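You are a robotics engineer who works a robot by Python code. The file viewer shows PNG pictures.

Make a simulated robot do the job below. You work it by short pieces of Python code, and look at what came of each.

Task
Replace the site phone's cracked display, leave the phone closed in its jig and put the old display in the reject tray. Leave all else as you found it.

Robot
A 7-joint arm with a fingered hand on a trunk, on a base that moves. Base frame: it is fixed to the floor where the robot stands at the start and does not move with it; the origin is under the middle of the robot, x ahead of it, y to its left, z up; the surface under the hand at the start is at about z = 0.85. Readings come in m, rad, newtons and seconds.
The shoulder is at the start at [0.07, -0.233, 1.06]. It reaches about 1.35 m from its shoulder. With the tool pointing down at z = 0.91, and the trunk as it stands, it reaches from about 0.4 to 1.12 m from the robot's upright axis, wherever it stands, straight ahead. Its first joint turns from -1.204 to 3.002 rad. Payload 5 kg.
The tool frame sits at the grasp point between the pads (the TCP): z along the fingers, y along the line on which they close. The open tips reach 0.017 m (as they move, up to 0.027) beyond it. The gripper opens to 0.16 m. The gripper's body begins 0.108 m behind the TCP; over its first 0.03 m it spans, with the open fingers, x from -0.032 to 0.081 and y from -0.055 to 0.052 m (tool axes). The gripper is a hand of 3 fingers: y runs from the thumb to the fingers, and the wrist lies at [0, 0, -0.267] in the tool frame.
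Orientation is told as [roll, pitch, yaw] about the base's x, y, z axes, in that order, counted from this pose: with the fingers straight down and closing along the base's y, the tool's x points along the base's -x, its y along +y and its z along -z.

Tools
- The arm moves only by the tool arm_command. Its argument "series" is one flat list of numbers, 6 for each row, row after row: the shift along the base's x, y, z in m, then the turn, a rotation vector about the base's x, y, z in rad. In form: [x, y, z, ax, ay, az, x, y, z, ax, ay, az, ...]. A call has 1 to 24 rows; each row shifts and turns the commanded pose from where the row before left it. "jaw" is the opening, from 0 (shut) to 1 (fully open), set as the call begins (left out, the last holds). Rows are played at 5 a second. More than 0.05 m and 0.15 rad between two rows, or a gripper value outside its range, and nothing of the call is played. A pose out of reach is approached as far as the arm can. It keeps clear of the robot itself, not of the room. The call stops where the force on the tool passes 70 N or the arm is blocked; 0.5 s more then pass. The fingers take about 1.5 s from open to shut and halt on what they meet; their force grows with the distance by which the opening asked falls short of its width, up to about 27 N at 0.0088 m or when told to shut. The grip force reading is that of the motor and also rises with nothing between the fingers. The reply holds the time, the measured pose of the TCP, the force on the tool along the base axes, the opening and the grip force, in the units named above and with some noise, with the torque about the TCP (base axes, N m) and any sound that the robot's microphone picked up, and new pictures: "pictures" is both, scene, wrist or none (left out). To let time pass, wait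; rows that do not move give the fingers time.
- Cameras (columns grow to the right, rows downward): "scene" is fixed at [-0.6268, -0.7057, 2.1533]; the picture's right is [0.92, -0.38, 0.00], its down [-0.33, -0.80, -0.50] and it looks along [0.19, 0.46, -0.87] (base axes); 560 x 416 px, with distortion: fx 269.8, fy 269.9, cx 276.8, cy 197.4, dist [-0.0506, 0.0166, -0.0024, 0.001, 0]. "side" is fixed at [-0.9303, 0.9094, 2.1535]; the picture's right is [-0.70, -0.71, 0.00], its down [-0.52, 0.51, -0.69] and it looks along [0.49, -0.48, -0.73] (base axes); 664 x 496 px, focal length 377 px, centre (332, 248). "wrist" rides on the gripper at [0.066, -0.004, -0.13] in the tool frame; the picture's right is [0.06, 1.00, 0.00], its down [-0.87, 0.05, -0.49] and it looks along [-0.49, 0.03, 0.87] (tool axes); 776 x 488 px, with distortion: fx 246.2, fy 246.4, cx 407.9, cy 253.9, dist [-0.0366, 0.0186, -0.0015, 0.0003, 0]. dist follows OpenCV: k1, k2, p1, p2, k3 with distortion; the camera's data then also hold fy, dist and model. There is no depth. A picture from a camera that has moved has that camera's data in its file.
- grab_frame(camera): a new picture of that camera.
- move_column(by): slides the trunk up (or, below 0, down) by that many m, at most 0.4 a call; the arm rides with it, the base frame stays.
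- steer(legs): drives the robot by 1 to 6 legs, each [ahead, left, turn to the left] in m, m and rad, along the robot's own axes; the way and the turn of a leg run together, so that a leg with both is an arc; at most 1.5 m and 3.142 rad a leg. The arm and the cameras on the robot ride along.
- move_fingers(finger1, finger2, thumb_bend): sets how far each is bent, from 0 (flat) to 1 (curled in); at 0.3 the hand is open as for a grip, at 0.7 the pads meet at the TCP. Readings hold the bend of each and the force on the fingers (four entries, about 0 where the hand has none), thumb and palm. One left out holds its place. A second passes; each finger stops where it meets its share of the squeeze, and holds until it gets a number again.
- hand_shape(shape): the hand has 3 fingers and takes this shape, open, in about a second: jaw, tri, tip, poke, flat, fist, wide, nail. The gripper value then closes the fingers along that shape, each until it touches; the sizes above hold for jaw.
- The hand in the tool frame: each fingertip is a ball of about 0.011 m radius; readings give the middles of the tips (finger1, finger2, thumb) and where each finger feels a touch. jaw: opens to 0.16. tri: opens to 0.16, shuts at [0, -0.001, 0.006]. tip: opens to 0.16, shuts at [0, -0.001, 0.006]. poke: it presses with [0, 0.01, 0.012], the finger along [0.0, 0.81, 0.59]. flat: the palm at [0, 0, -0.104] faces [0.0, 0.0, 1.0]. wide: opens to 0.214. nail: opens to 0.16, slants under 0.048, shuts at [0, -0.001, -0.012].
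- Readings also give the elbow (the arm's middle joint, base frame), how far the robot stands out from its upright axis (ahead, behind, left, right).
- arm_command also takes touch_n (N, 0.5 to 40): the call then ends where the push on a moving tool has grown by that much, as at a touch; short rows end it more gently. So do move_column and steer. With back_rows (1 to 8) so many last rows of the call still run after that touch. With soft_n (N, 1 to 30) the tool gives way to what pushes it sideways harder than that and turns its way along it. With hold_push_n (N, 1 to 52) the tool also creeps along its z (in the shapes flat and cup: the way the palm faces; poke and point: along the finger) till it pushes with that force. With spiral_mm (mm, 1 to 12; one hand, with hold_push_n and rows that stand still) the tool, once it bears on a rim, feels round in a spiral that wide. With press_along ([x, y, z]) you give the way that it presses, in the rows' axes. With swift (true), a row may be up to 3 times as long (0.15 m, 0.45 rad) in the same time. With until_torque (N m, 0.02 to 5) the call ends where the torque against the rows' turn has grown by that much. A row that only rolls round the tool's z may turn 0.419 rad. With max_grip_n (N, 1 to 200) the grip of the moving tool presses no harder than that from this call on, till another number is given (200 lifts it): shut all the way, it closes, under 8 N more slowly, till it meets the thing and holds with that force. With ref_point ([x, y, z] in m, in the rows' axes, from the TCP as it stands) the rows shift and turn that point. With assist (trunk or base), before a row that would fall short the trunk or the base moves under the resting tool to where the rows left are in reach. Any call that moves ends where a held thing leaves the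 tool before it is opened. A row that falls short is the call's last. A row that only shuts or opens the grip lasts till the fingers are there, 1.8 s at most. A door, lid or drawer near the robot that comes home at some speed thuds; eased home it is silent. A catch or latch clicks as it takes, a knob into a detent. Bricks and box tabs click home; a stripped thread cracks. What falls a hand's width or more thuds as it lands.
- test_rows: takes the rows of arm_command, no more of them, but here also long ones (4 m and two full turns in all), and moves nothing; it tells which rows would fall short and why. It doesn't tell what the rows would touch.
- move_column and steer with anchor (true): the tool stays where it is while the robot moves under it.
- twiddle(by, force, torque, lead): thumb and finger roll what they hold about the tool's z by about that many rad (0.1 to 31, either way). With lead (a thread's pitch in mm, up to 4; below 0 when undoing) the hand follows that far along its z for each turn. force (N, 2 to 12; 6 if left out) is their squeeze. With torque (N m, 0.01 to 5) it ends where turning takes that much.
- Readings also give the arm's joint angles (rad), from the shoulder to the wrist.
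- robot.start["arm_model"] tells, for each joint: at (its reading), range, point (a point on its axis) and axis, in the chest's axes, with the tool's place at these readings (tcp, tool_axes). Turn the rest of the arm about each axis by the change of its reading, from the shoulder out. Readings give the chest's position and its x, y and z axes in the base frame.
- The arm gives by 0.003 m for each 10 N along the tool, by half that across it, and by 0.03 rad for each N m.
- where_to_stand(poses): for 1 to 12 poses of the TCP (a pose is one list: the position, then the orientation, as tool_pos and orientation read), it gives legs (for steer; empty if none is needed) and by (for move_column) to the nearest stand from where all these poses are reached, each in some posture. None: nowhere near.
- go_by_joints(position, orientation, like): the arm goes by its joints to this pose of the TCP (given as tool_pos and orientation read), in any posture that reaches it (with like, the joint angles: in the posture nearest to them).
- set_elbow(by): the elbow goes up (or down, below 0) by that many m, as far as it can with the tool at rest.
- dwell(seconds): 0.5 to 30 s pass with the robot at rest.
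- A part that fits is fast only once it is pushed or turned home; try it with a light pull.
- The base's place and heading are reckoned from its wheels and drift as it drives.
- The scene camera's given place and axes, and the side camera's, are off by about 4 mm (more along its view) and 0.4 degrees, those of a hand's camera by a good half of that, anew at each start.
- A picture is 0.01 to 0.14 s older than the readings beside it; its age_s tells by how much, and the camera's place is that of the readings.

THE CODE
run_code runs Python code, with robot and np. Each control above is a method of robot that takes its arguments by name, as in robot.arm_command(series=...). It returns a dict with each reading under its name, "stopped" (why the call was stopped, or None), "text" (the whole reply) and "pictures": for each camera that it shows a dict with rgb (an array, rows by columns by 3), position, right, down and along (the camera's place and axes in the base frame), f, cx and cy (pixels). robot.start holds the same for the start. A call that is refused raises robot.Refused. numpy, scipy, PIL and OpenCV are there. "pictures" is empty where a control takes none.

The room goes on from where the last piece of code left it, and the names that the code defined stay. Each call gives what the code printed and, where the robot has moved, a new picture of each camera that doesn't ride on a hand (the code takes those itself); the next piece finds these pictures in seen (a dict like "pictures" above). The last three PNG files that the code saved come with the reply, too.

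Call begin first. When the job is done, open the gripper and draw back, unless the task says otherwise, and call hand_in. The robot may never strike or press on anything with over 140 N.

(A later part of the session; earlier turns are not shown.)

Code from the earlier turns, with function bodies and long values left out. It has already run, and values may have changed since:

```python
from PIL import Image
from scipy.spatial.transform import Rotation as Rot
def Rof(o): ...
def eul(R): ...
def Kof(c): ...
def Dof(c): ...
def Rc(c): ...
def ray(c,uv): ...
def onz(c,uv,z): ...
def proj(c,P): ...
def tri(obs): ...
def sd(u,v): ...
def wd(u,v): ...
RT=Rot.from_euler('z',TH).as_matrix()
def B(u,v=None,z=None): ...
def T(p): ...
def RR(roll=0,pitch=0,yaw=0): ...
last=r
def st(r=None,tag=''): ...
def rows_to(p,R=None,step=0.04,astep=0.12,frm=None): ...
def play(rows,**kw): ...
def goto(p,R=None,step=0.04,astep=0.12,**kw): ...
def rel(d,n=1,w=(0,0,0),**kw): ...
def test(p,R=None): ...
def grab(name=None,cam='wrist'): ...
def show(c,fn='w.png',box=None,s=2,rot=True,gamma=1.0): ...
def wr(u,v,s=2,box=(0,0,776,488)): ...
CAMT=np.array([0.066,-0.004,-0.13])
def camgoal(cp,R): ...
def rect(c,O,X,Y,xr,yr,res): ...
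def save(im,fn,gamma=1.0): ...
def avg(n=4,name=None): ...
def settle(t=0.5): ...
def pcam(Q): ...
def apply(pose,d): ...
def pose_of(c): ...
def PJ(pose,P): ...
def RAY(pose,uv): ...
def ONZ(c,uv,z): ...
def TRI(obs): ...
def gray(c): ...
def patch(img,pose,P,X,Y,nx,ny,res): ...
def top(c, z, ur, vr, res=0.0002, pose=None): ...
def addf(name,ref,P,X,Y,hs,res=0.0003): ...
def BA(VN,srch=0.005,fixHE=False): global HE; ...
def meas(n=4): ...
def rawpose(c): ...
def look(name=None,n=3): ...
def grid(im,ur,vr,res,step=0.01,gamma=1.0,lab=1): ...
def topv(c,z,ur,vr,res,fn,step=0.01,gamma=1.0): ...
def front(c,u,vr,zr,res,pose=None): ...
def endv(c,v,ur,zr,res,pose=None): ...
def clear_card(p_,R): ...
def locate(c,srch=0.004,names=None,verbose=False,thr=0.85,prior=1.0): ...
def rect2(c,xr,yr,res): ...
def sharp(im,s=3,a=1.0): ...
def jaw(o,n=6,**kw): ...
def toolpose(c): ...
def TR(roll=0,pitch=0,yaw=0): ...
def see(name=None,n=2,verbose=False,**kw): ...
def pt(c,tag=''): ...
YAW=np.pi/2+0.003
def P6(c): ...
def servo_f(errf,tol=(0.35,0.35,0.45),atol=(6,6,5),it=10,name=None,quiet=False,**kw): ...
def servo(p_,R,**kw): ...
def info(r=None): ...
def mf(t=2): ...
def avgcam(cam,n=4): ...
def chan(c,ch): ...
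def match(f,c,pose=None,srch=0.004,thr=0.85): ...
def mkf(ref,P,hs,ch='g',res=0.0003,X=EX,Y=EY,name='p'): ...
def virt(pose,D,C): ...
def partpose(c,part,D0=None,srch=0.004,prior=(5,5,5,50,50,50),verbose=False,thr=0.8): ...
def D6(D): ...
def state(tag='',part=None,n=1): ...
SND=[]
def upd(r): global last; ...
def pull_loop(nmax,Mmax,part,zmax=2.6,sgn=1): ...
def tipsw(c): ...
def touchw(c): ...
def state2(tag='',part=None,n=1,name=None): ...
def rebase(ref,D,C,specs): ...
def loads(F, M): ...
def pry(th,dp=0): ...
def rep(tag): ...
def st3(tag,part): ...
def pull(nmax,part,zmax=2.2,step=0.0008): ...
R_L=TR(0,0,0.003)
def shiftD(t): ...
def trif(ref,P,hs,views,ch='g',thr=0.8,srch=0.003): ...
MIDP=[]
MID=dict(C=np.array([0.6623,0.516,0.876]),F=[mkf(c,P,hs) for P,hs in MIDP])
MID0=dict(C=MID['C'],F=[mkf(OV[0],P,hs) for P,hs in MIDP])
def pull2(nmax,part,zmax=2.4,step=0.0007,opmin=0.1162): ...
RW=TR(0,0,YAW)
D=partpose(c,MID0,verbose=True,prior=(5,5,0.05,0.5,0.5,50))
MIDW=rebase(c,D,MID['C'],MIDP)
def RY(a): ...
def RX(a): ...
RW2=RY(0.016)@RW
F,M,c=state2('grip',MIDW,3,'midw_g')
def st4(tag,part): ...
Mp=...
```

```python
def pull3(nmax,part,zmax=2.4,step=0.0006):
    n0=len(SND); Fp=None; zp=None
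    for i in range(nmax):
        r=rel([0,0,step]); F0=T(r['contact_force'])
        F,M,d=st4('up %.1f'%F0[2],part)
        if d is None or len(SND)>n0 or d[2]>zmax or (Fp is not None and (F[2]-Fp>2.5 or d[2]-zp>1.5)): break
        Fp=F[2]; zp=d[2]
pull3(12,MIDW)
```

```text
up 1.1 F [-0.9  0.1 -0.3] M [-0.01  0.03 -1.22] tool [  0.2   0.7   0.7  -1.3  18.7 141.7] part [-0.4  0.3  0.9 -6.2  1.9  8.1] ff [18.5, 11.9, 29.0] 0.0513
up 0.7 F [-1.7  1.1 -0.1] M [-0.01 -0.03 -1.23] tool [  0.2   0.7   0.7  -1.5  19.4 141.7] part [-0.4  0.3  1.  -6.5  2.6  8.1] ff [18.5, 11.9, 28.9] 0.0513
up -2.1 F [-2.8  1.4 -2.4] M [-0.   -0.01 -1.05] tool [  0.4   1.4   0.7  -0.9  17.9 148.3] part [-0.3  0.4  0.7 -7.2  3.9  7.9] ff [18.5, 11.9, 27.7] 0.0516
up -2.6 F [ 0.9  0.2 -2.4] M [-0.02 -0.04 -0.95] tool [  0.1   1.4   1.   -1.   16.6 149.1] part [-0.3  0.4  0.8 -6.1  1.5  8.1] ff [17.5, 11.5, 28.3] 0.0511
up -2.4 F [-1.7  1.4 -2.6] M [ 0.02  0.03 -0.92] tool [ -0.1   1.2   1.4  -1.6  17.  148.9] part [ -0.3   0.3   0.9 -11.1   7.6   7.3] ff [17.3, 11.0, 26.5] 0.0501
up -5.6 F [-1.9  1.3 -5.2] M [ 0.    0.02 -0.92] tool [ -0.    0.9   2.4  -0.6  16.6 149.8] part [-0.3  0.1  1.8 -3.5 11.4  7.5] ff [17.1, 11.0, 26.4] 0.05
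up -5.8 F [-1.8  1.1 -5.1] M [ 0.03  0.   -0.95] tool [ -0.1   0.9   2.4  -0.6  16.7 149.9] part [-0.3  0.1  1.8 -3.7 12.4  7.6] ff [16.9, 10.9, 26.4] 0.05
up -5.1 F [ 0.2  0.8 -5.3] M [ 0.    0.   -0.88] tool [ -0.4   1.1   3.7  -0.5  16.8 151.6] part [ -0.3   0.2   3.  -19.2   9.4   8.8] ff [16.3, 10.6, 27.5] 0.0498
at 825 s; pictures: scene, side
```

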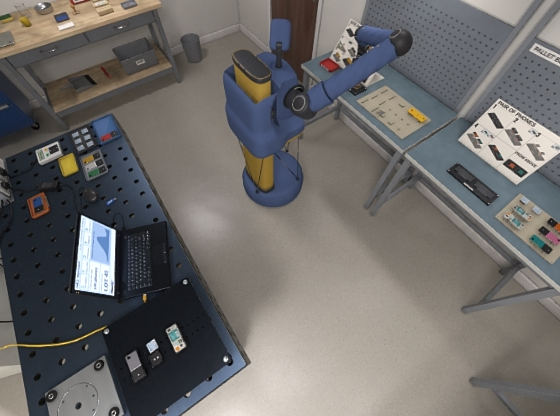

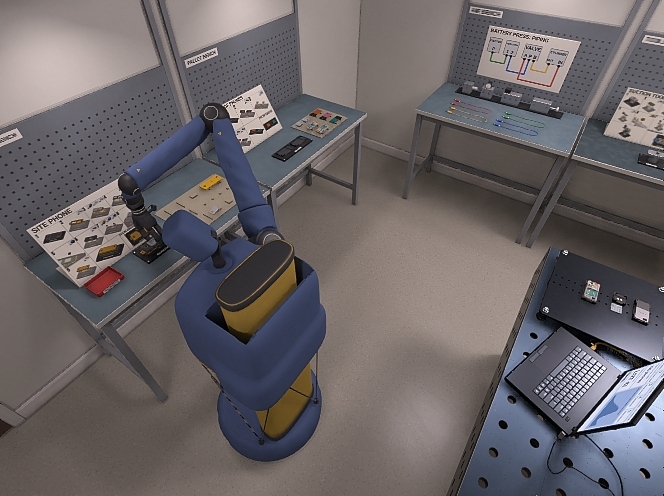

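```python
rel([0,0,-0.003],4,[0,0,-0.03]); st4('down',MIDW)
rel([0,0,-0.002],6,[0,0,-0.075]); st4('untw',MIDW)
rel([0,0,-0.001],2,[0,0,-0.012]); st4('untw',MIDW)
jaw(0.068); F,M,c=state2('open',MIDW,3)
```

```text
down F [-1.3  0.2  1.1] M [ 0.    0.01 -0.62] tool [ -0.3   0.9   2.1   1.4  19.3 131.1] part [ -0.2   0.2   2.  -24.4  11.6   8.6] ff [16.7, 11.4, 26.6] 0.0498
untw F [-0.2 -0.  -0.1] M [ 0.04 -0.02  0.  ] tool [ 0.1  1.1 -0.   3.6 16.9 78.2] part [-0.3  0.7 -0.  -1.7  4.4 -0.1] ff [14.1, 11.9, 26.0] 0.0504
untw F [0.1 0.2 0.7] M [ 0.03 -0.01  0.04] tool [ 0.1  0.9 -0.2  4.7 14.6 65.1] part [-0.3  0.5 -0.  -2.3  3.4 -9.9] ff [14.1, 11.9, 26.4] 0.0504
open F [-0.2  0.6  0.3] M [ 0.02 -0.   -0.03] tool [662.3 516.8 886.3] [ 0.014 -0.005  1.638] part [ -0.3   0.5   0.1  -1.5   4.1 -10.3] ff [0.0, 0.1, 0.0] 
      tips [[619.1, 498.5, 881.3], [617.5, 528.7, 880.4], [708.6, 519.6, 881.7]] touch []
at 835 s; pictures: scene, side
```

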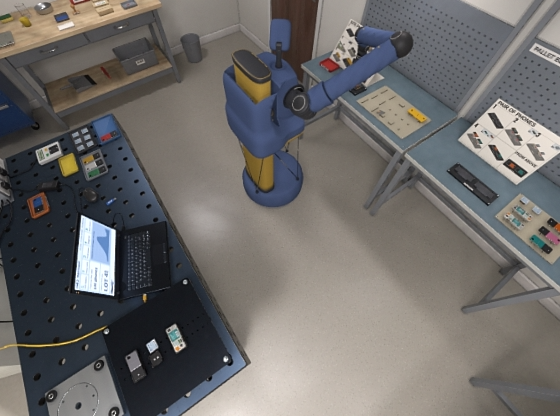

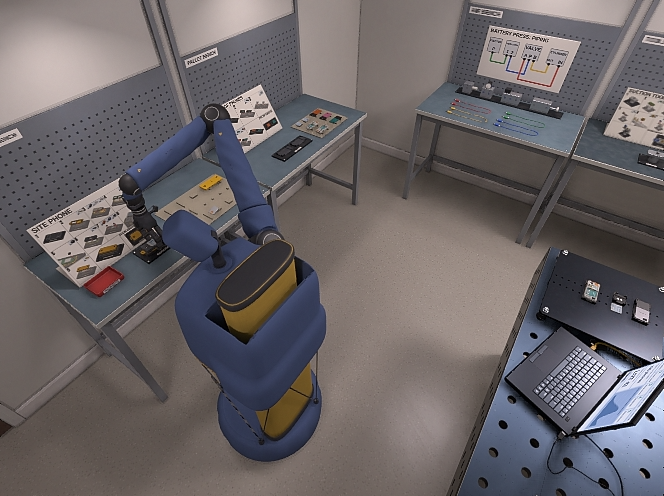

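```python
c=servo([0.6620,0.516,0.8860],RW2,quiet=True,tol=(.4,.6,.35))
jaw(0.0,10,max_grip_n=200); F,M,c=state2('grip',MIDW,2)
for i in range(10):
    rel([-0.0016,0,0],2,[0,0.0022,0]); F,M,d=st4('push',MIDW)
    if F[0]>20: break
F,M,c=state2('pushed',MIDW,2)
```

```text
it 3 err mm [-0.07  0.31 -0.15] mrad [-4.  -4.   0.5] n 13 F [ 0.4  0.3 -0.2]
grip F [ 0.3  0.2 -0.2] M [-0.04 -0.01  0.02] tool [662.1 515.7 885.8] [ 0.02  -0.004  1.574] part [-0.5  0.5  0.2  0.1 -6.5 -6.4] ff [12.5, 12.5, 25.1] 
      tips [[625.7, 501.0, 881.2], [627.6, 531.4, 881.4], [699.1, 515.9, 882.1]] touch [[633.9, 500.5, 881.1], [634.4, 530.1, 881.5], [690.0, 516.0, 880.9]]
push F [2.4 0.9 0.6] M [-0.02  0.04  0.08] tool [-0.7 -0.7 -1.2  2.9 21.4  1.1] part [-0.7  0.2 -0.  -0.2 -5.2 -2.7] ff [12.3, 12.5, 27.4] 0.0507
push F [5.8 0.8 0.3] M [ 0.   -0.08  0.09] tool [-1.3 -0.7 -1.2  3.9 19.2  0.7] part [-0.7  0.2 -0.   0.2 -5.2 -2.5] ff [11.6, 11.8, 29.3] 0.0504
push F [9.1 1.2 0.3] M [-0.   -0.06  0.1 ] tool [-2.4 -0.8 -1.2 -0.9 19.5  1.1] part [-0.8  0.1 -0.  -1.3 -5.4 -2.8] ff [10.7, 10.9, 30.8] 0.051
push F [10.8  1.3 -0.3] M [ 0.04 -0.11  0.06] tool [-2.7 -0.8 -0.9 -0.3 18.7  1.6] part [-0.8  0.   0.2 -1.9 -7.4 -2.1] ff [9.7, 10.7, 31.4] 0.051
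push F [14.9  1.8 -0. ] M [ 0.01 -0.21  0.03] tool [-4.2 -1.  -0.7 -0.8 20.3  1.7] part [-0.8 -0.   0.2 -0.7 -7.2 -3.3] ff [9.1, 9.0, 33.0] 0.051
push F [16.6  2.2 -0.2] M [ 0.02 -0.23  0.07] tool [-4.7 -1.  -0.6 -0.6 18.4  1.6] part [-0.9 -0.1  0.3 -1.6 -5.3 -3.3] ff [8.5, 8.2, 33.5] 0.0517
push F [19.4  2.2  0. ] M [-0.   -0.33  0.06] tool [-6.4 -1.  -0.5  0.  17.1  1.6] part [-0.9 -0.   0.2  0.6 -1.5 -3.3] ff [8.1, 8.1, 35.9] 0.0513
push F [21.1  1.6  0. ] M [-0.01 -0.37  0.04] tool [-7.2 -1.  -0.2  4.  23.3  1.7] part [-1.   0.   0.3  0.2  3.7 -3.5] ff [7.7, 7.6, 36.6] 0.0514
pushed F [21.8  2.  -0. ] M [ 0.02 -0.39  0.06] tool [655.1 515.  886.5] [ 0.023 -0.004  1.575] part [-1.   0.   0.3  0.   3.9 -3.5] ff [7.7, 7.6, 36.6] 
      tips [[626.3, 499.8, 883.2], [626.0, 530.3, 882.5], [697.6, 515.0, 881.1]] touch [[634.2, 499.7, 882.6], [633.7, 529.9, 882.6], [690.7, 515.3, 881.9]]
at 858 s; pictures: scene, side
```

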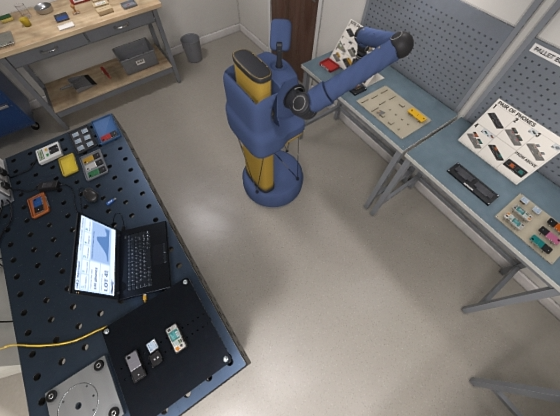

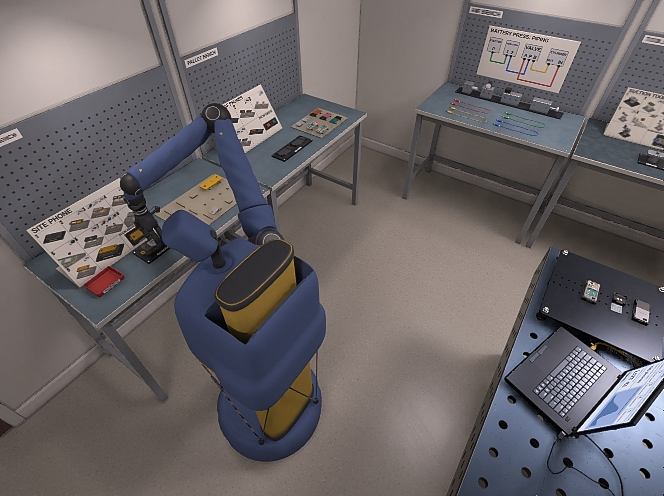

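```python
def pull4(nmax,part,zmax=2.2,step=0.0006,w=(0,0.004,0)):
    n0=len(SND); Fp=None; zp=None
    for i in range(nmax):
        r=rel([0,0,step],1,w); F0=T(r['contact_force'])
        F,M,d=st4('up %.1f'%F0[2],part)
        if d is None or len(SND)>n0 or d[2]>zmax or (Fp is not None and (F[2]-Fp>2.5 or d[2]-zp>1.5)): break
        Fp=F[2]; zp=d[2]
    return len(SND)>n0
popped=pull4(12,MIDW)
F,M,c=state2('end',MIDW,2)
```

```text
up 0.5 F [21.2  2.2 -0.1] M [-0.01 -0.34  0.04] tool [-7.2 -1.  -0.2  4.1 23.3  1.7] part [-1.   0.   0.3  0.2  3.7 -3.6] ff [7.7, 7.5, 36.6] 0.0514
up -0.6 F [21.1  0.5 -0. ] M [-0.   -0.37  0.01] tool [-7.2 -0.8 -0.   3.2 24.6  0.9] part [-1.1  0.   0.4 -1.4  6.5 -3.6] ff [7.6, 7.7, 36.3] 0.0514
up 0.8 F [21.4  0.  -0. ] M [ 0.03 -0.37  0.04] tool [-7.2 -0.8  0.3  1.6 34.6 -0.4] part [-1.   0.   0.4 -1.9  5.9 -4. ] ff [7.7, 7.8, 36.5] 0.0514
up 4.0 F [19.9  1.   4.4] M [ 0.01 -0.21  0.04] tool [-7.8 -0.9  4.1  3.8 36.5  1. ] part [ -1.1  -0.    1.9  -2.7 -63.2  -3.4] ff [7.1, 7.7, 35.1] 0.0511
end F [20.1  1.   4. ] M [-0.01 -0.17  0.04] tool [654.5 515.1 890.9] [ 0.036 -0.004  1.575] part [ -1.1  -0.    1.9  -2.3 -63.2  -3.4] ff [7.1, 7.5, 35.0] 
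      tips [[626.6, 499.8, 887.4], [626.3, 530.1, 887.0], [696.9, 515.1, 884.9]] touch [[632.7, 499.3, 883.9], [633.8, 530.0, 884.9], [689.5, 515.4, 884.3]]
at 865 s; pictures: scene, side
```

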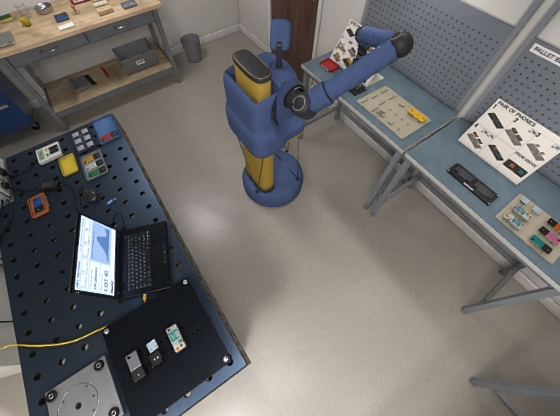

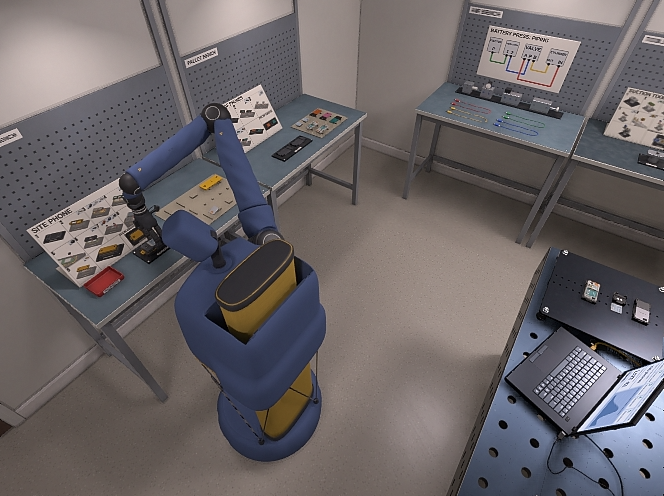

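```python
rel([0.006,0,0],6,[0,-0.015,0]); st4('relax',MIDW)
rel([0.0055,0,0],6,[0,-0.015,0]); st4('relax',MIDW)
rel([0.0,0,-0.001],2); st4('down',MIDW)
jaw(0.068); F,M,c=state2('open',MIDW,3); partpose(c,MIDW,verbose=True)
show(c,'a.png',box=(260,60,580,330),s=4,gamma=0.7)
```

```text
relax F [ 7.2 -0.4  5.4] M [0.01 0.07 0.  ] tool [-5.5 -0.8  4.   1.5 34.9  2. ] part [ -0.9  -0.    1.8  -2.1 -69.3  -3. ] ff [10.7, 12.1, 28.6] 0.0509
relax F [-2.9 -0.   6.6] M [-0.02  0.24  0.02] tool [-2.7 -0.8  4.3  5.3 34.2  4. ] part [ -0.8   0.    2.   -2.6 -77.6  -2.4] ff [14.3, 16.0, 24.9] 0.05
down F [-2.2 -1.4  9.2] M [0.03 0.33 0.03] tool [-2.7 -0.6  4.1  5.  34.8  3.6] part [ -0.8   0.1   1.9  -2.8 -74.5  -1.9] ff [14.5, 16.1, 25.4] 0.0501
open F [-0.2 -0.   0.3] M [-0.01  0.01  0.02] tool [659.3 514.8 891.3] [ 0.041 -0.008  1.576] part [-0.9 -0.1  0.2 -1.  -0.6 -4.6] ff [0.1, 0.0, 0.0] 
      tips [[614.2, 499.2, 887.0], [615.1, 529.6, 887.5], [704.3, 515.3, 884.7]] touch []
  part [-0.93 -0.09  0.2  -1.02 -0.59 -4.55] feat [0, 1, 2, 3, 4, 5, 6, 7, 8, 9] err [0.07 0.09 0.09 0.08 0.14 0.08 0.05 0.1  0.12 0.07] sd [0.07 0.09 0.14 3.   4.9  0.8 ]
at 876 s; pictures: scene, side, a.png
```

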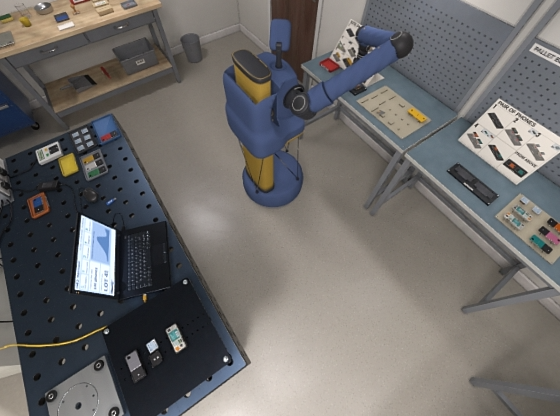

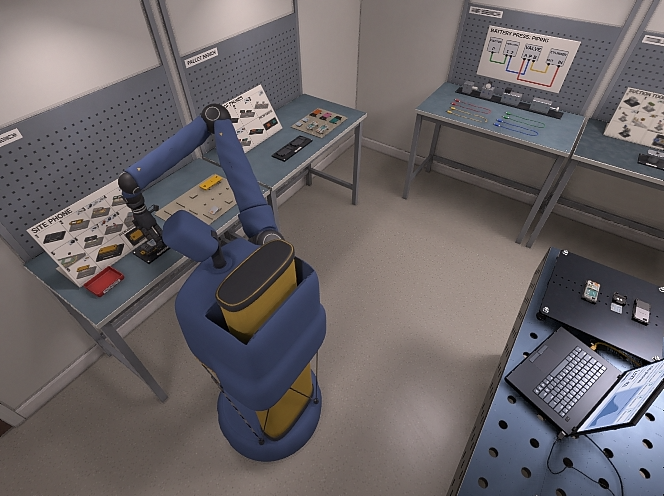

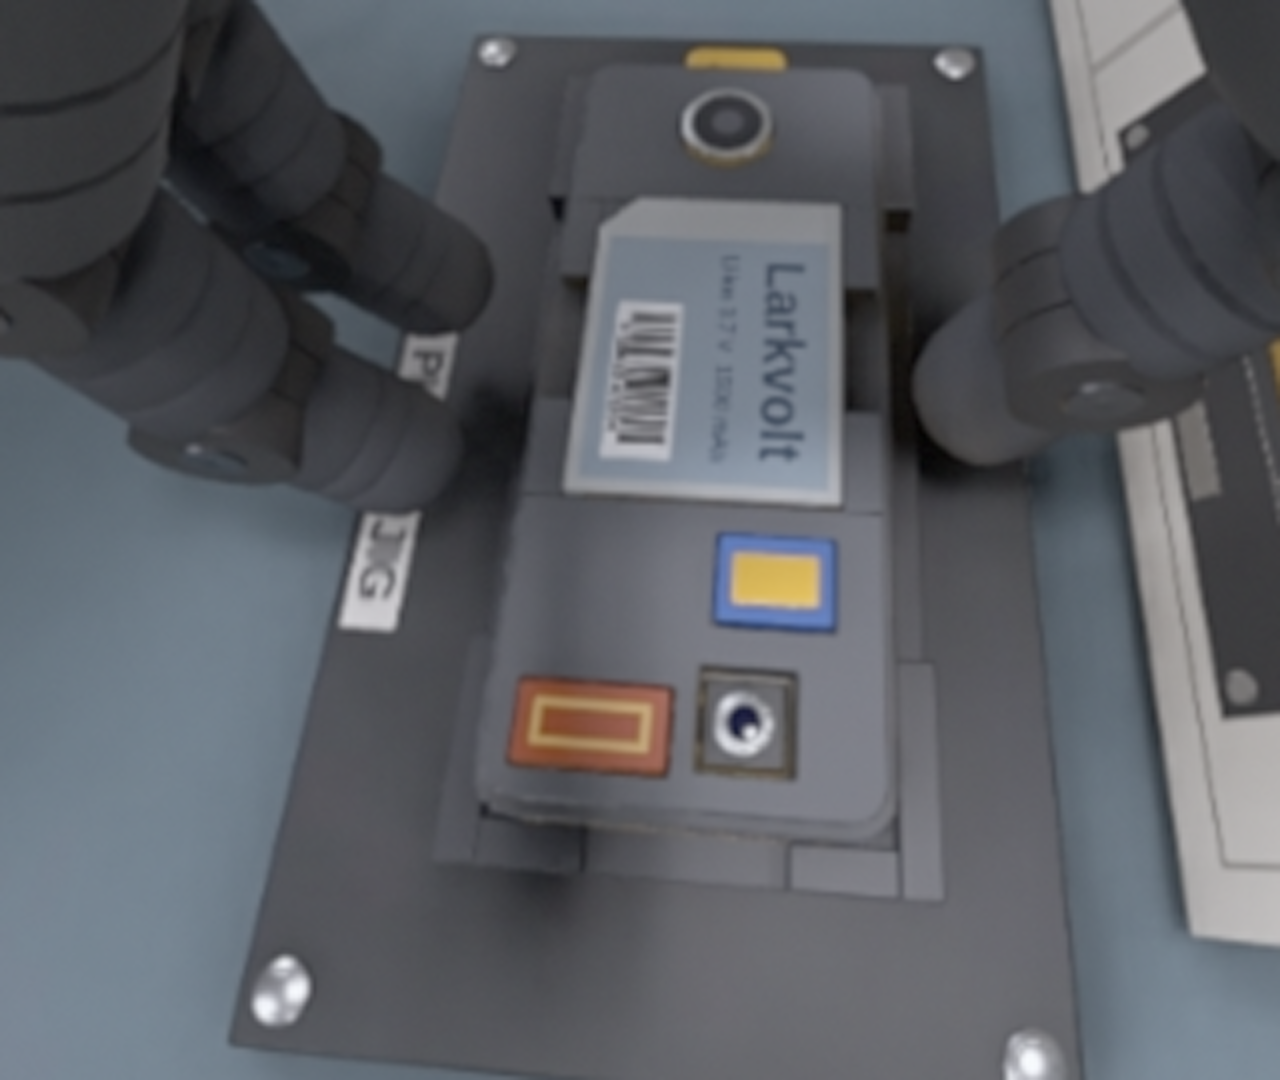

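```python
rel([0,0,0.07],7)
goto([0.64,0.50,0.98],RR(0,0,0.7)); goto([0.65,0.49,0.97],RR(0,-0.5,0)); upd(robot.hand_shape(shape='wide'))
print(test([0.675,0.49,0.945],RR(0,-1.35,0))[:300])
```

```text
would fall short: row 2 (row 2: joint 3, 4 at its end (1 is at the shoulder); short by 0.018 m and 0.471 rad; the last pose is in reach with the trunk moved by 0.15 m; with assist the robot looks for a place from which the rows are in reach)
fingertips at the last pose, as now bent (base frame): [[0
at 883 s; pictures: scene, side
```

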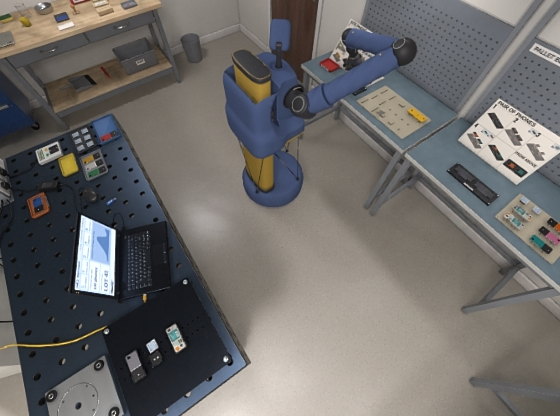

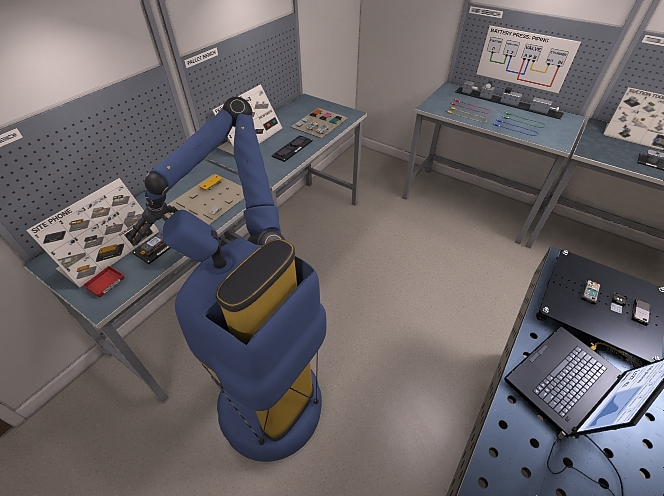

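```python
for p_,pi_ in [([0.715,0.50,0.945],-1.3),([0.71,0.50,0.935],-1.2),([0.70,0.50,0.93],-1.1),([0.72,0.52,0.955],-1.4)]:
    R=RR(0,pi_,0); print(p_,pi_,'card clear',round(clear_card(p_,R),3),'cam',np.array(p_)+T(R@CAMT),test(p_,R)[:120])
```

```text
[0.715, 0.5, 0.945] -1.3 card clear 0.06 cam [0.5721 0.496  0.9162] would fall short: row 2 (row 2: joint 3, 4 at its end (1 is at the shoulder); short by 0.015 m and 0.192 rad; another po
[0.71, 0.5, 0.935] -1.2 card clear 0.062 cam [0.5649 0.496  0.9206] every row is in reach
fingertips at the last pose, as now bent (base frame): [[0.557, 0.743, 0.924], [0.568, 0.746, 0.95
[0.7, 0.5, 0.93] -1.1 card clear 0.072 cam [0.5542 0.496  0.9301] every row is in reach
fingertips at the last pose, as now bent (base frame): [[0.546, 0.741, 0.92], [0.56, 0.744, 0.947]
[0.72, 0.52, 0.955] -1.4 card clear 0.057 cam [0.5807 0.516  0.9121] would fall short: row 2 (row 2: joint 3, 4, 5 at its end (1 is at the shoulder); short by 0.003 m and 0.052 rad; another
at 883 s; pictures: scene, side
```

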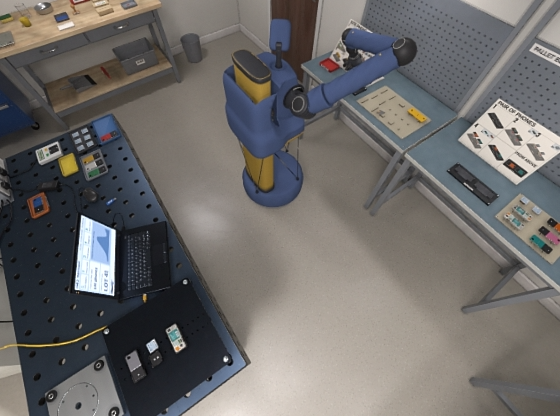

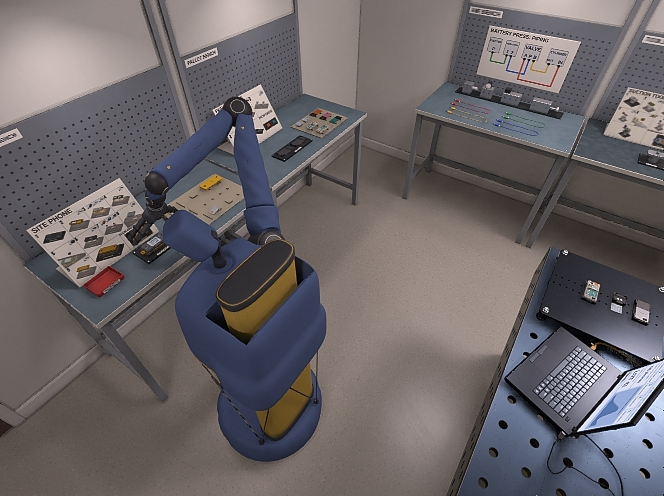

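```python
goto([0.69,0.50,0.97],RR(0,-0.95,0)); goto([0.70,0.50,0.94],RR(0,-1.15,0),step=0.01,touch_n=5); st()
c=see('low1',4,verbose=True); print(pose_of(c)[1])
zr=(0.862,0.892);vr=(0.44,0.60)
a=grid(front(c,0.6337,vr,zr,0.0001),zr,vr,0.0001,0.005,0.6); Image.fromarray(a).save('a.png')
show(c,'b.png',box=(200,0,620,170),s=4,gamma=0.6)
goto([0.66,0.50,0.98],RR(0,-0.6,0)); st()
```

```text
>> 885.7 ['out of reach, approached as far as the arm can: row 4 (row 4: joint 3, 4 at its end (1 is at the shoulder); short by 0.008 m and 0.052 rad)']
 t 885.7 pos [0.6997 0.4991 0.9457] o [-0.002 -1.097 -0.004] F [-0.6  0.  -0.4] M [-0.04 -0.02  0.01] op 0.2135 g 0.0 ff [0.1, 0.0, 0.0, 0.0, 0.0, 0.0]  
loc n 56 med 0.09 d [-0.6   0.17  0.18 -0.89 -1.71 -0.74] sd [0.08 0.12 0.07 0.45 0.3  0.18] ['card', 'sFR']
[0.5486 0.4979 0.9489]
 t 887.7 pos [0.6593 0.4996 0.9814] o [ 0.002 -0.6    0.006] F [ 0.9  0.4 -0.5] M [-0.01  0.01  0.  ] op 0.2135 g 0.0 ff [0.0, 0.1, 0.0, 0.0, 0.0, 0.1]
at 888 s; pictures: scene, side, a.png, b.png
```

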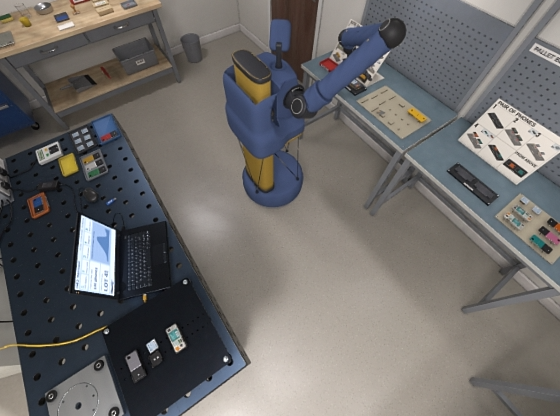

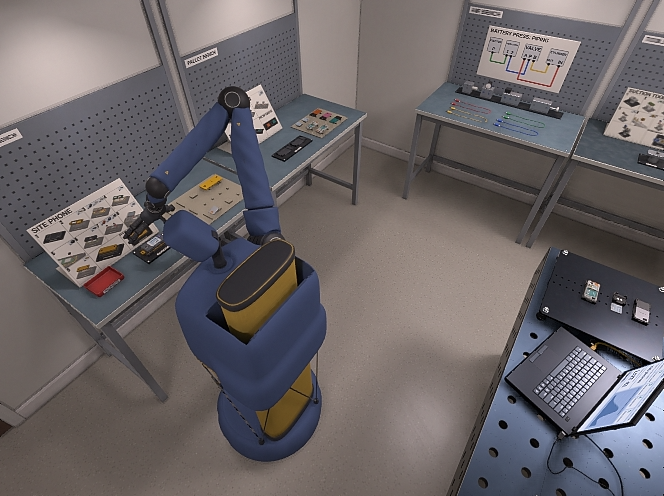

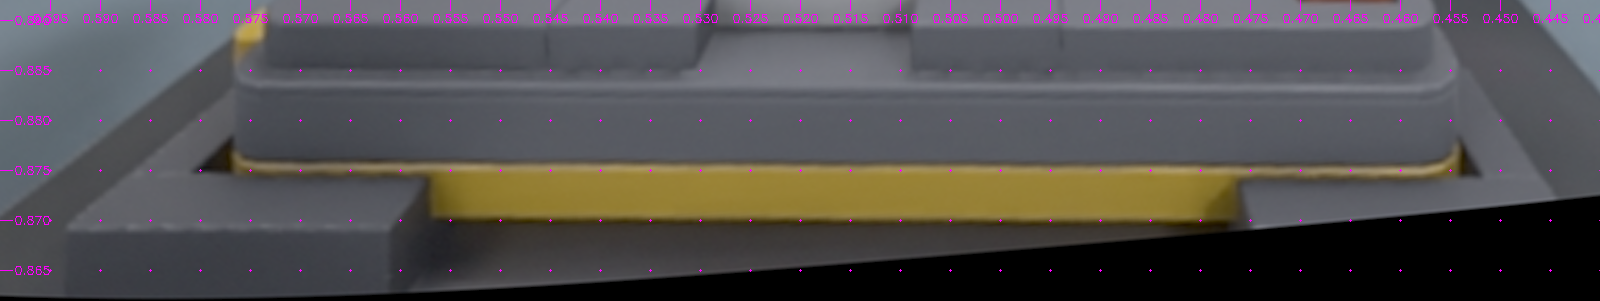

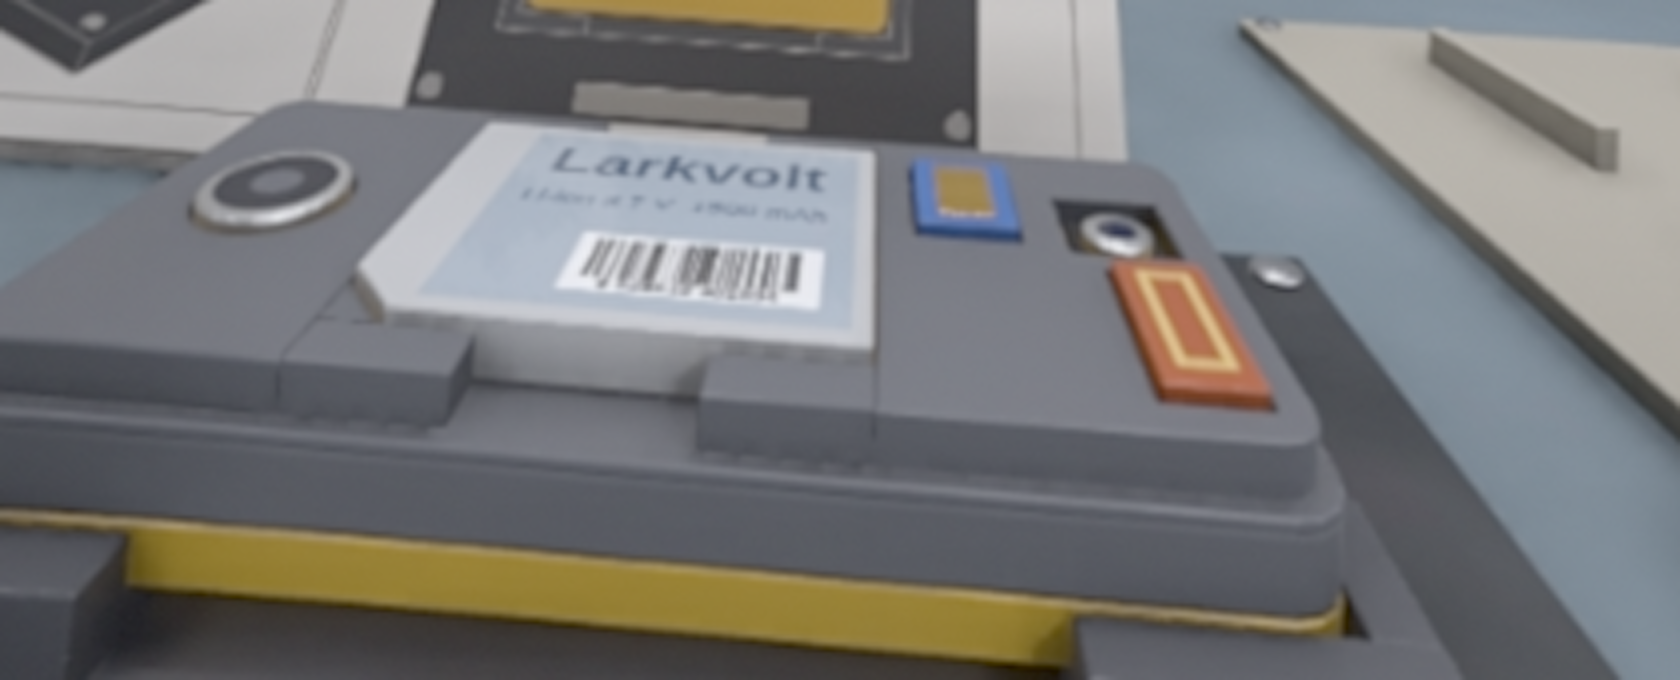

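```python
upd(robot.hand_shape(shape='jaw')); jaw(0.14)
goto([0.662,0.516,0.93],RT@R_L)
RM=TR(0.055,0,0.0)
servo([0.6620,0.5152,0.905],RM,quiet=True,tol=(.6,.6,1))
r=rel([0,0,-0.013],8,touch_n=3); 
c=servo([0.6620,0.5152,0.8893],RM,quiet=True,tol=(.4,.5,.35)); F,M,c=state2('open',MID,2)
jaw(0.108,10,max_grip_n=200); F,M,c=state2('grip',MID,2); print(last['opening'],last['grasp_force'])
def about(P,w,d=(0,0,0),n=1,**kw):
    p_=T(last['tool_pos']); w=np.array(w,float); dd=Rot.from_rotvec(w).as_matrix()@(p_-P)+P-p_+np.array(d)
    return rel(dd,n,w,**kw)
PIV=np.array([0.662,0.4523,0.870])
for i in range(3):
    about(PIV,[0.022,0,0],n=3); F,M,c=state2('tilt',MID,2)
```

```text
it 2 err mm [-0.48 -0.1  -0.46] mrad [ 5.7 -0.7  1.3] n 26 F [-0.5 -0.3  0.1]
  it 7 err mm [ 0.05  0.21 -0.  ] mrad [ 5.4 -2.5  1. ] n 23 F [-0.4  0.7  0.5]
open F [0.  0.1 0.1] M [-0.01 -0.03  0.01] tool [661.9 515.  889.3] [ 0.05   0.003 -0.001] part [-0.6 -0.1 -0.  -5.  -6.2 -4.7] ff [0.0, 0.0, 0.1] 
      tips [[646.1, 594.5, 889.4], [677.6, 595.1, 887.4], [661.7, 433.6, 881.1]] touch []
grip F [-0.2  0.7  2.7] M [0.18 0.02 0.03] tool [662.  515.2 890.2] [ 0.055  0.001 -0.001] part [ -0.5  -0.1  -0.2  -5.4 -10.   -4.8] ff [13.1, 13.9, 25.7] 
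      tips [[646.6, 585.7, 888.9], [676.7, 585.2, 889.2], [662.0, 442.8, 882.1]] touch [[646.9, 578.6, 885.6], [677.7, 578.6, 887.2], [661.7, 451.3, 881.3]]
0.1177 27.6
tilt F [-0.7  1.6  1.4] M [-0.15  0.05  0.  ] tool [662.1 515.  890.4] [ 0.062 -0.001 -0.001] part [-0.4 -0.1  0.1 -0.3 -8.3 -4.6] ff [13.1, 13.9, 25.2] 
      tips [[646.7, 585.4, 889.6], [676.8, 585.0, 890.0], [662.1, 442.6, 881.8]] touch [[647.5, 578.3, 887.3], [677.5, 577.0, 887.5], [662.1, 451.4, 882.2]]
tilt F [ 0.7  1.9 -0. ] M [-0.01  0.01  0.03] tool [661.9 514.5 892.3] [0.088 0.004 0.   ] part [ -0.5  -0.2   1.8  24.5 -10.7  -4.7] ff [13.3, 14.3, 25.0] 
      tips [[646.4, 584.9, 893.3], [676.5, 584.5, 893.5], [661.9, 442.4, 881.8]] touch [[645.9, 578.2, 891.0], [676.5, 577.9, 890.8], [661.9, 451.1, 880.9]]
tilt F [ 0.5  1.8 -0.4] M [ 0.03 -0.01 -0.01] tool [661.9 514.  893.6] [ 0.108  0.001 -0.   ] part [ -0.5  -0.3   3.1  43.4 -13.3  -5.8] ff [12.9, 13.9, 25.2] 
      tips [[646.5, 584.4, 896.0], [676.6, 584.0, 896.3], [661.8, 443.1, 881.9]] touch [[647.1, 577.9, 893.3], [676.8, 578.0, 892.9], [662.5, 451.5, 882.1]]
at 916 s; pictures: scene, side
```

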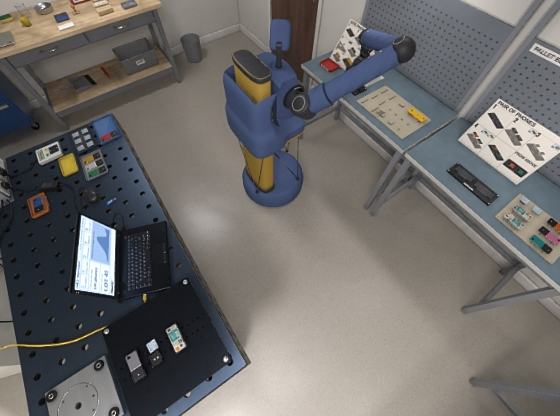

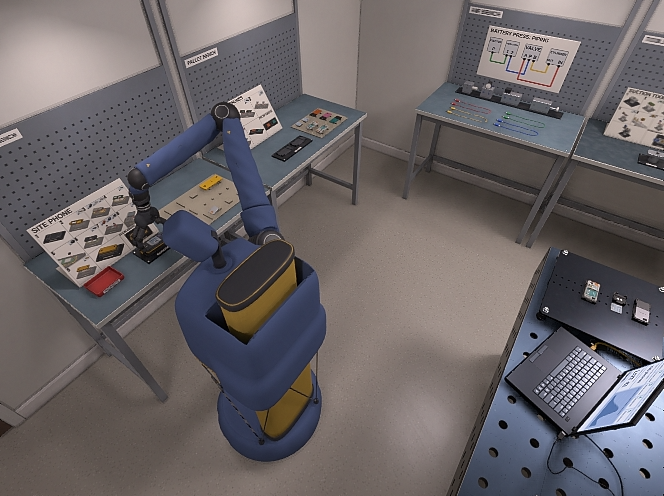

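```python
about(PIV,[0.013,0,0],d=(0,0.0005,0),n=2); F,M,c=state2('tilt',MID,2)
JP=np.array([0.662,0.467,0.873])
def st5(tag,D0):
    F=mf(0.6); M=T(last['moment']); c=see(n=1); D=partpose(c,MID,D0,srch=0.005)
    tj=M[2]+(0.514-0.467)*(-F[0])
    print(tag,'F',np.round(F,1),'M',M.round(2),'tau_jam %.2f'%tj,'part',np.round(D6(D),1) if D else None,'ff',[last['finger forces'][i] for i in(0,1,4)],'tipz',tipsw(c)[:,2],'op',last['opening']); return F,M,D,tj
D=partpose(c,MID,srch=0.006)
for i in range(7):
    about(JP,[0,0,0.022],d=(0,0.0005,0),n=2); F,M,D,tj=st5('tw',D)
    if D is None or abs(tj)>0.55: break
c=see(n=2); show(c,'a.png',box=(220,130,600,330),s=4,gamma=0.7)
```

```text
tilt F [-0.3 -0.  -0.2] M [-0.11 -0.02 -0.01] tool [662.1 513.8 894.4] [ 0.123  0.003 -0.   ] part [ -0.3  -0.3   3.9  58.8 -14.6  -5.9] ff [12.7, 13.5, 25.9] 
      tips [[646.7, 584.3, 897.8], [676.8, 583.8, 898.1], [661.8, 442.5, 881.1]] touch [[646.1, 578.1, 895.1], [677.1, 576.5, 894.8], [661.6, 450.8, 881.2]]
tw F [ 0.6  0.1 -0.8] M [-0.01  0.    0.04] tau_jam 0.01 part [ -1.4   0.1   4.1  60.9 -13.3  12.9] ff [12.8, 13.5, 25.7] tipz [898.  898.3 881.2] op 0.1179
tw F [0.8 1.  0. ] M [-0.08 -0.   -0.01] tau_jam -0.05 part [ -2.2   0.7   3.7  58.4 -14.   34.8] ff [13.0, 13.6, 25.3] tipz [897.5 897.8 880.8] op 0.1179
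tw F [2.9 0.5 0.2] M [-0.09  0.03 -0.16] tau_jam -0.30 part [ -2.9   1.    3.7  56.4 -11.5  51.1] ff [12.8, 13.5, 25.9] tipz [897.5 897.7 881. ] op 0.1179
tw F [7.2 1.2 0.8] M [-0.11 -0.01 -0.51] tau_jam -0.85 part [ -3.    1.    3.8  58.  -13.1  54.4] ff [13.2, 13.4, 25.4] tipz [897.7 898.  880.9] op 0.1178
at 925 s; pictures: scene, side, a.png
```

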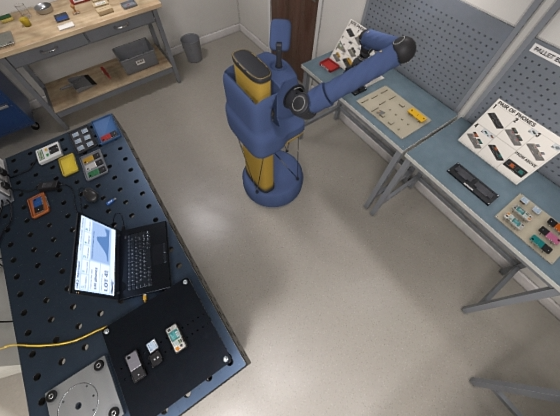

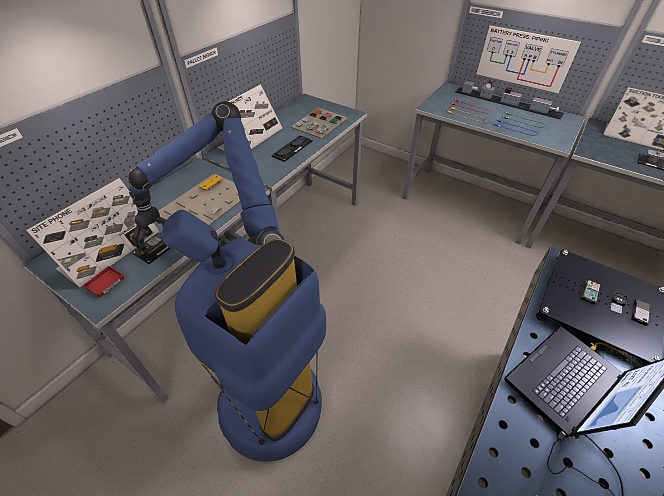

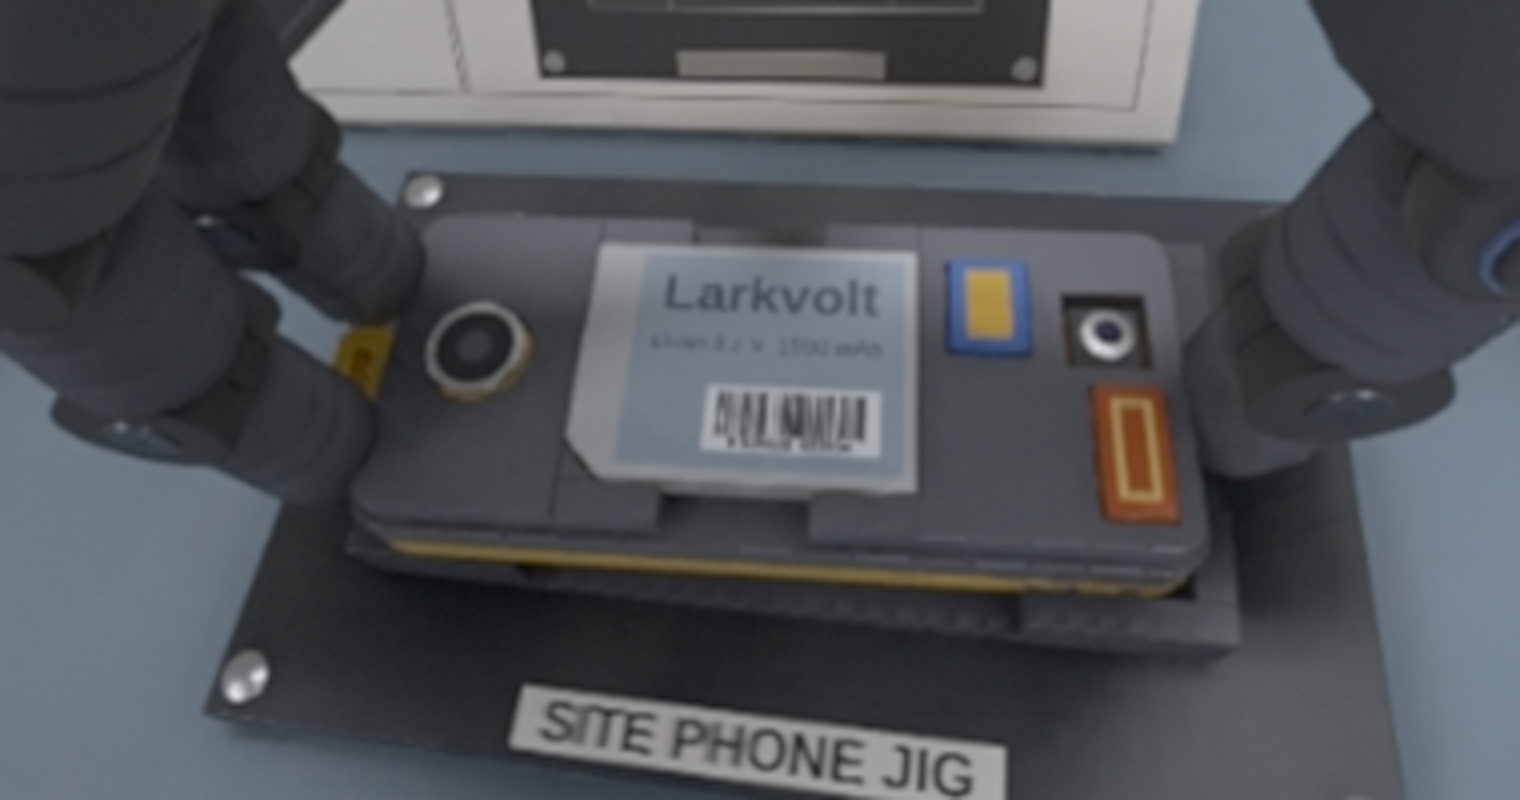

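```python
def peel(nmax):
    n0=len(SND); Fs=[]
    for i in range(nmax):
        r=rel([0,0,0.000625],1,[-0.0051,0,0]); F=T(r['contact_force']); M=T(r['moment']); Fs.append(F[2])
        print(i,'F',np.round(F,1),'M',M.round(2),'ff',[r['finger forces'][k] for k in(0,1,4)],'op',r['opening'],'z',r['tool_pos'][2],'roll %.3f'%eul(RT.T@Rof(r['orientation']))[0])
        if len(SND)>n0 or r['opening']<0.116: break
        if i>=3 and Fs[-1]>Fs[-3]-0.8: print('plateau'); break
    return len(SND)>n0
popped=peel(9)
F,M,D,tj=st5('after',D)
c=see(n=2); show(c,'a.png',box=(220,130,600,330),s=4,gamma=0.7)
```

```text
0 F [ 6.7  1.5 -1.6] M [ 0.05  0.01 -0.5 ] ff [12.7, 12.9, 24.6] op 0.1172 z 0.8948 roll 0.117
1 F [ 9.5  1.  -2. ] M [ 0.04 -0.01 -0.49] ff [12.5, 12.7, 25.0] op 0.117 z 0.895 roll 0.121
2 F [ 6.8  1.5 -3.6] M [ 0.17  0.02 -0.53] ff [12.7, 12.7, 24.5] op 0.117 z 0.8954 roll 0.112
3 F [ 8.3  3.4 -3.4] M [ 0.18  0.   -0.53] ff [12.8, 13.1, 24.1] op 0.117 z 0.8955 roll 0.112
4 F [ 7.5  3.2 -5.6] M [ 0.2   0.01 -0.47] ff [12.5, 13.2, 23.8] op 0.117 z 0.8964 roll 0.108
5 F [ 4.5  3.  -4.8] M [ 0.24 -0.08 -0.35] ff [12.6, 14.1, 23.6] op 0.117 z 0.8966 roll 0.101
6 F [ 4.3  4.5 -4.3] M [ 0.3  -0.05 -0.28] ff [12.8, 14.3, 22.4] op 0.117 z 0.8963 roll 0.099
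plateau
after F [ 4.3  4.4 -4.5] M [ 0.17  0.01 -0.32] tau_jam -0.52 part [ -3.9   1.2   4.7  62.4 -24.9  66.2] ff [12.0, 13.3, 20.3] tipz [899.2 898.4 885.7] op 0.1169
at 930 s; pictures: scene, side, a.png
```

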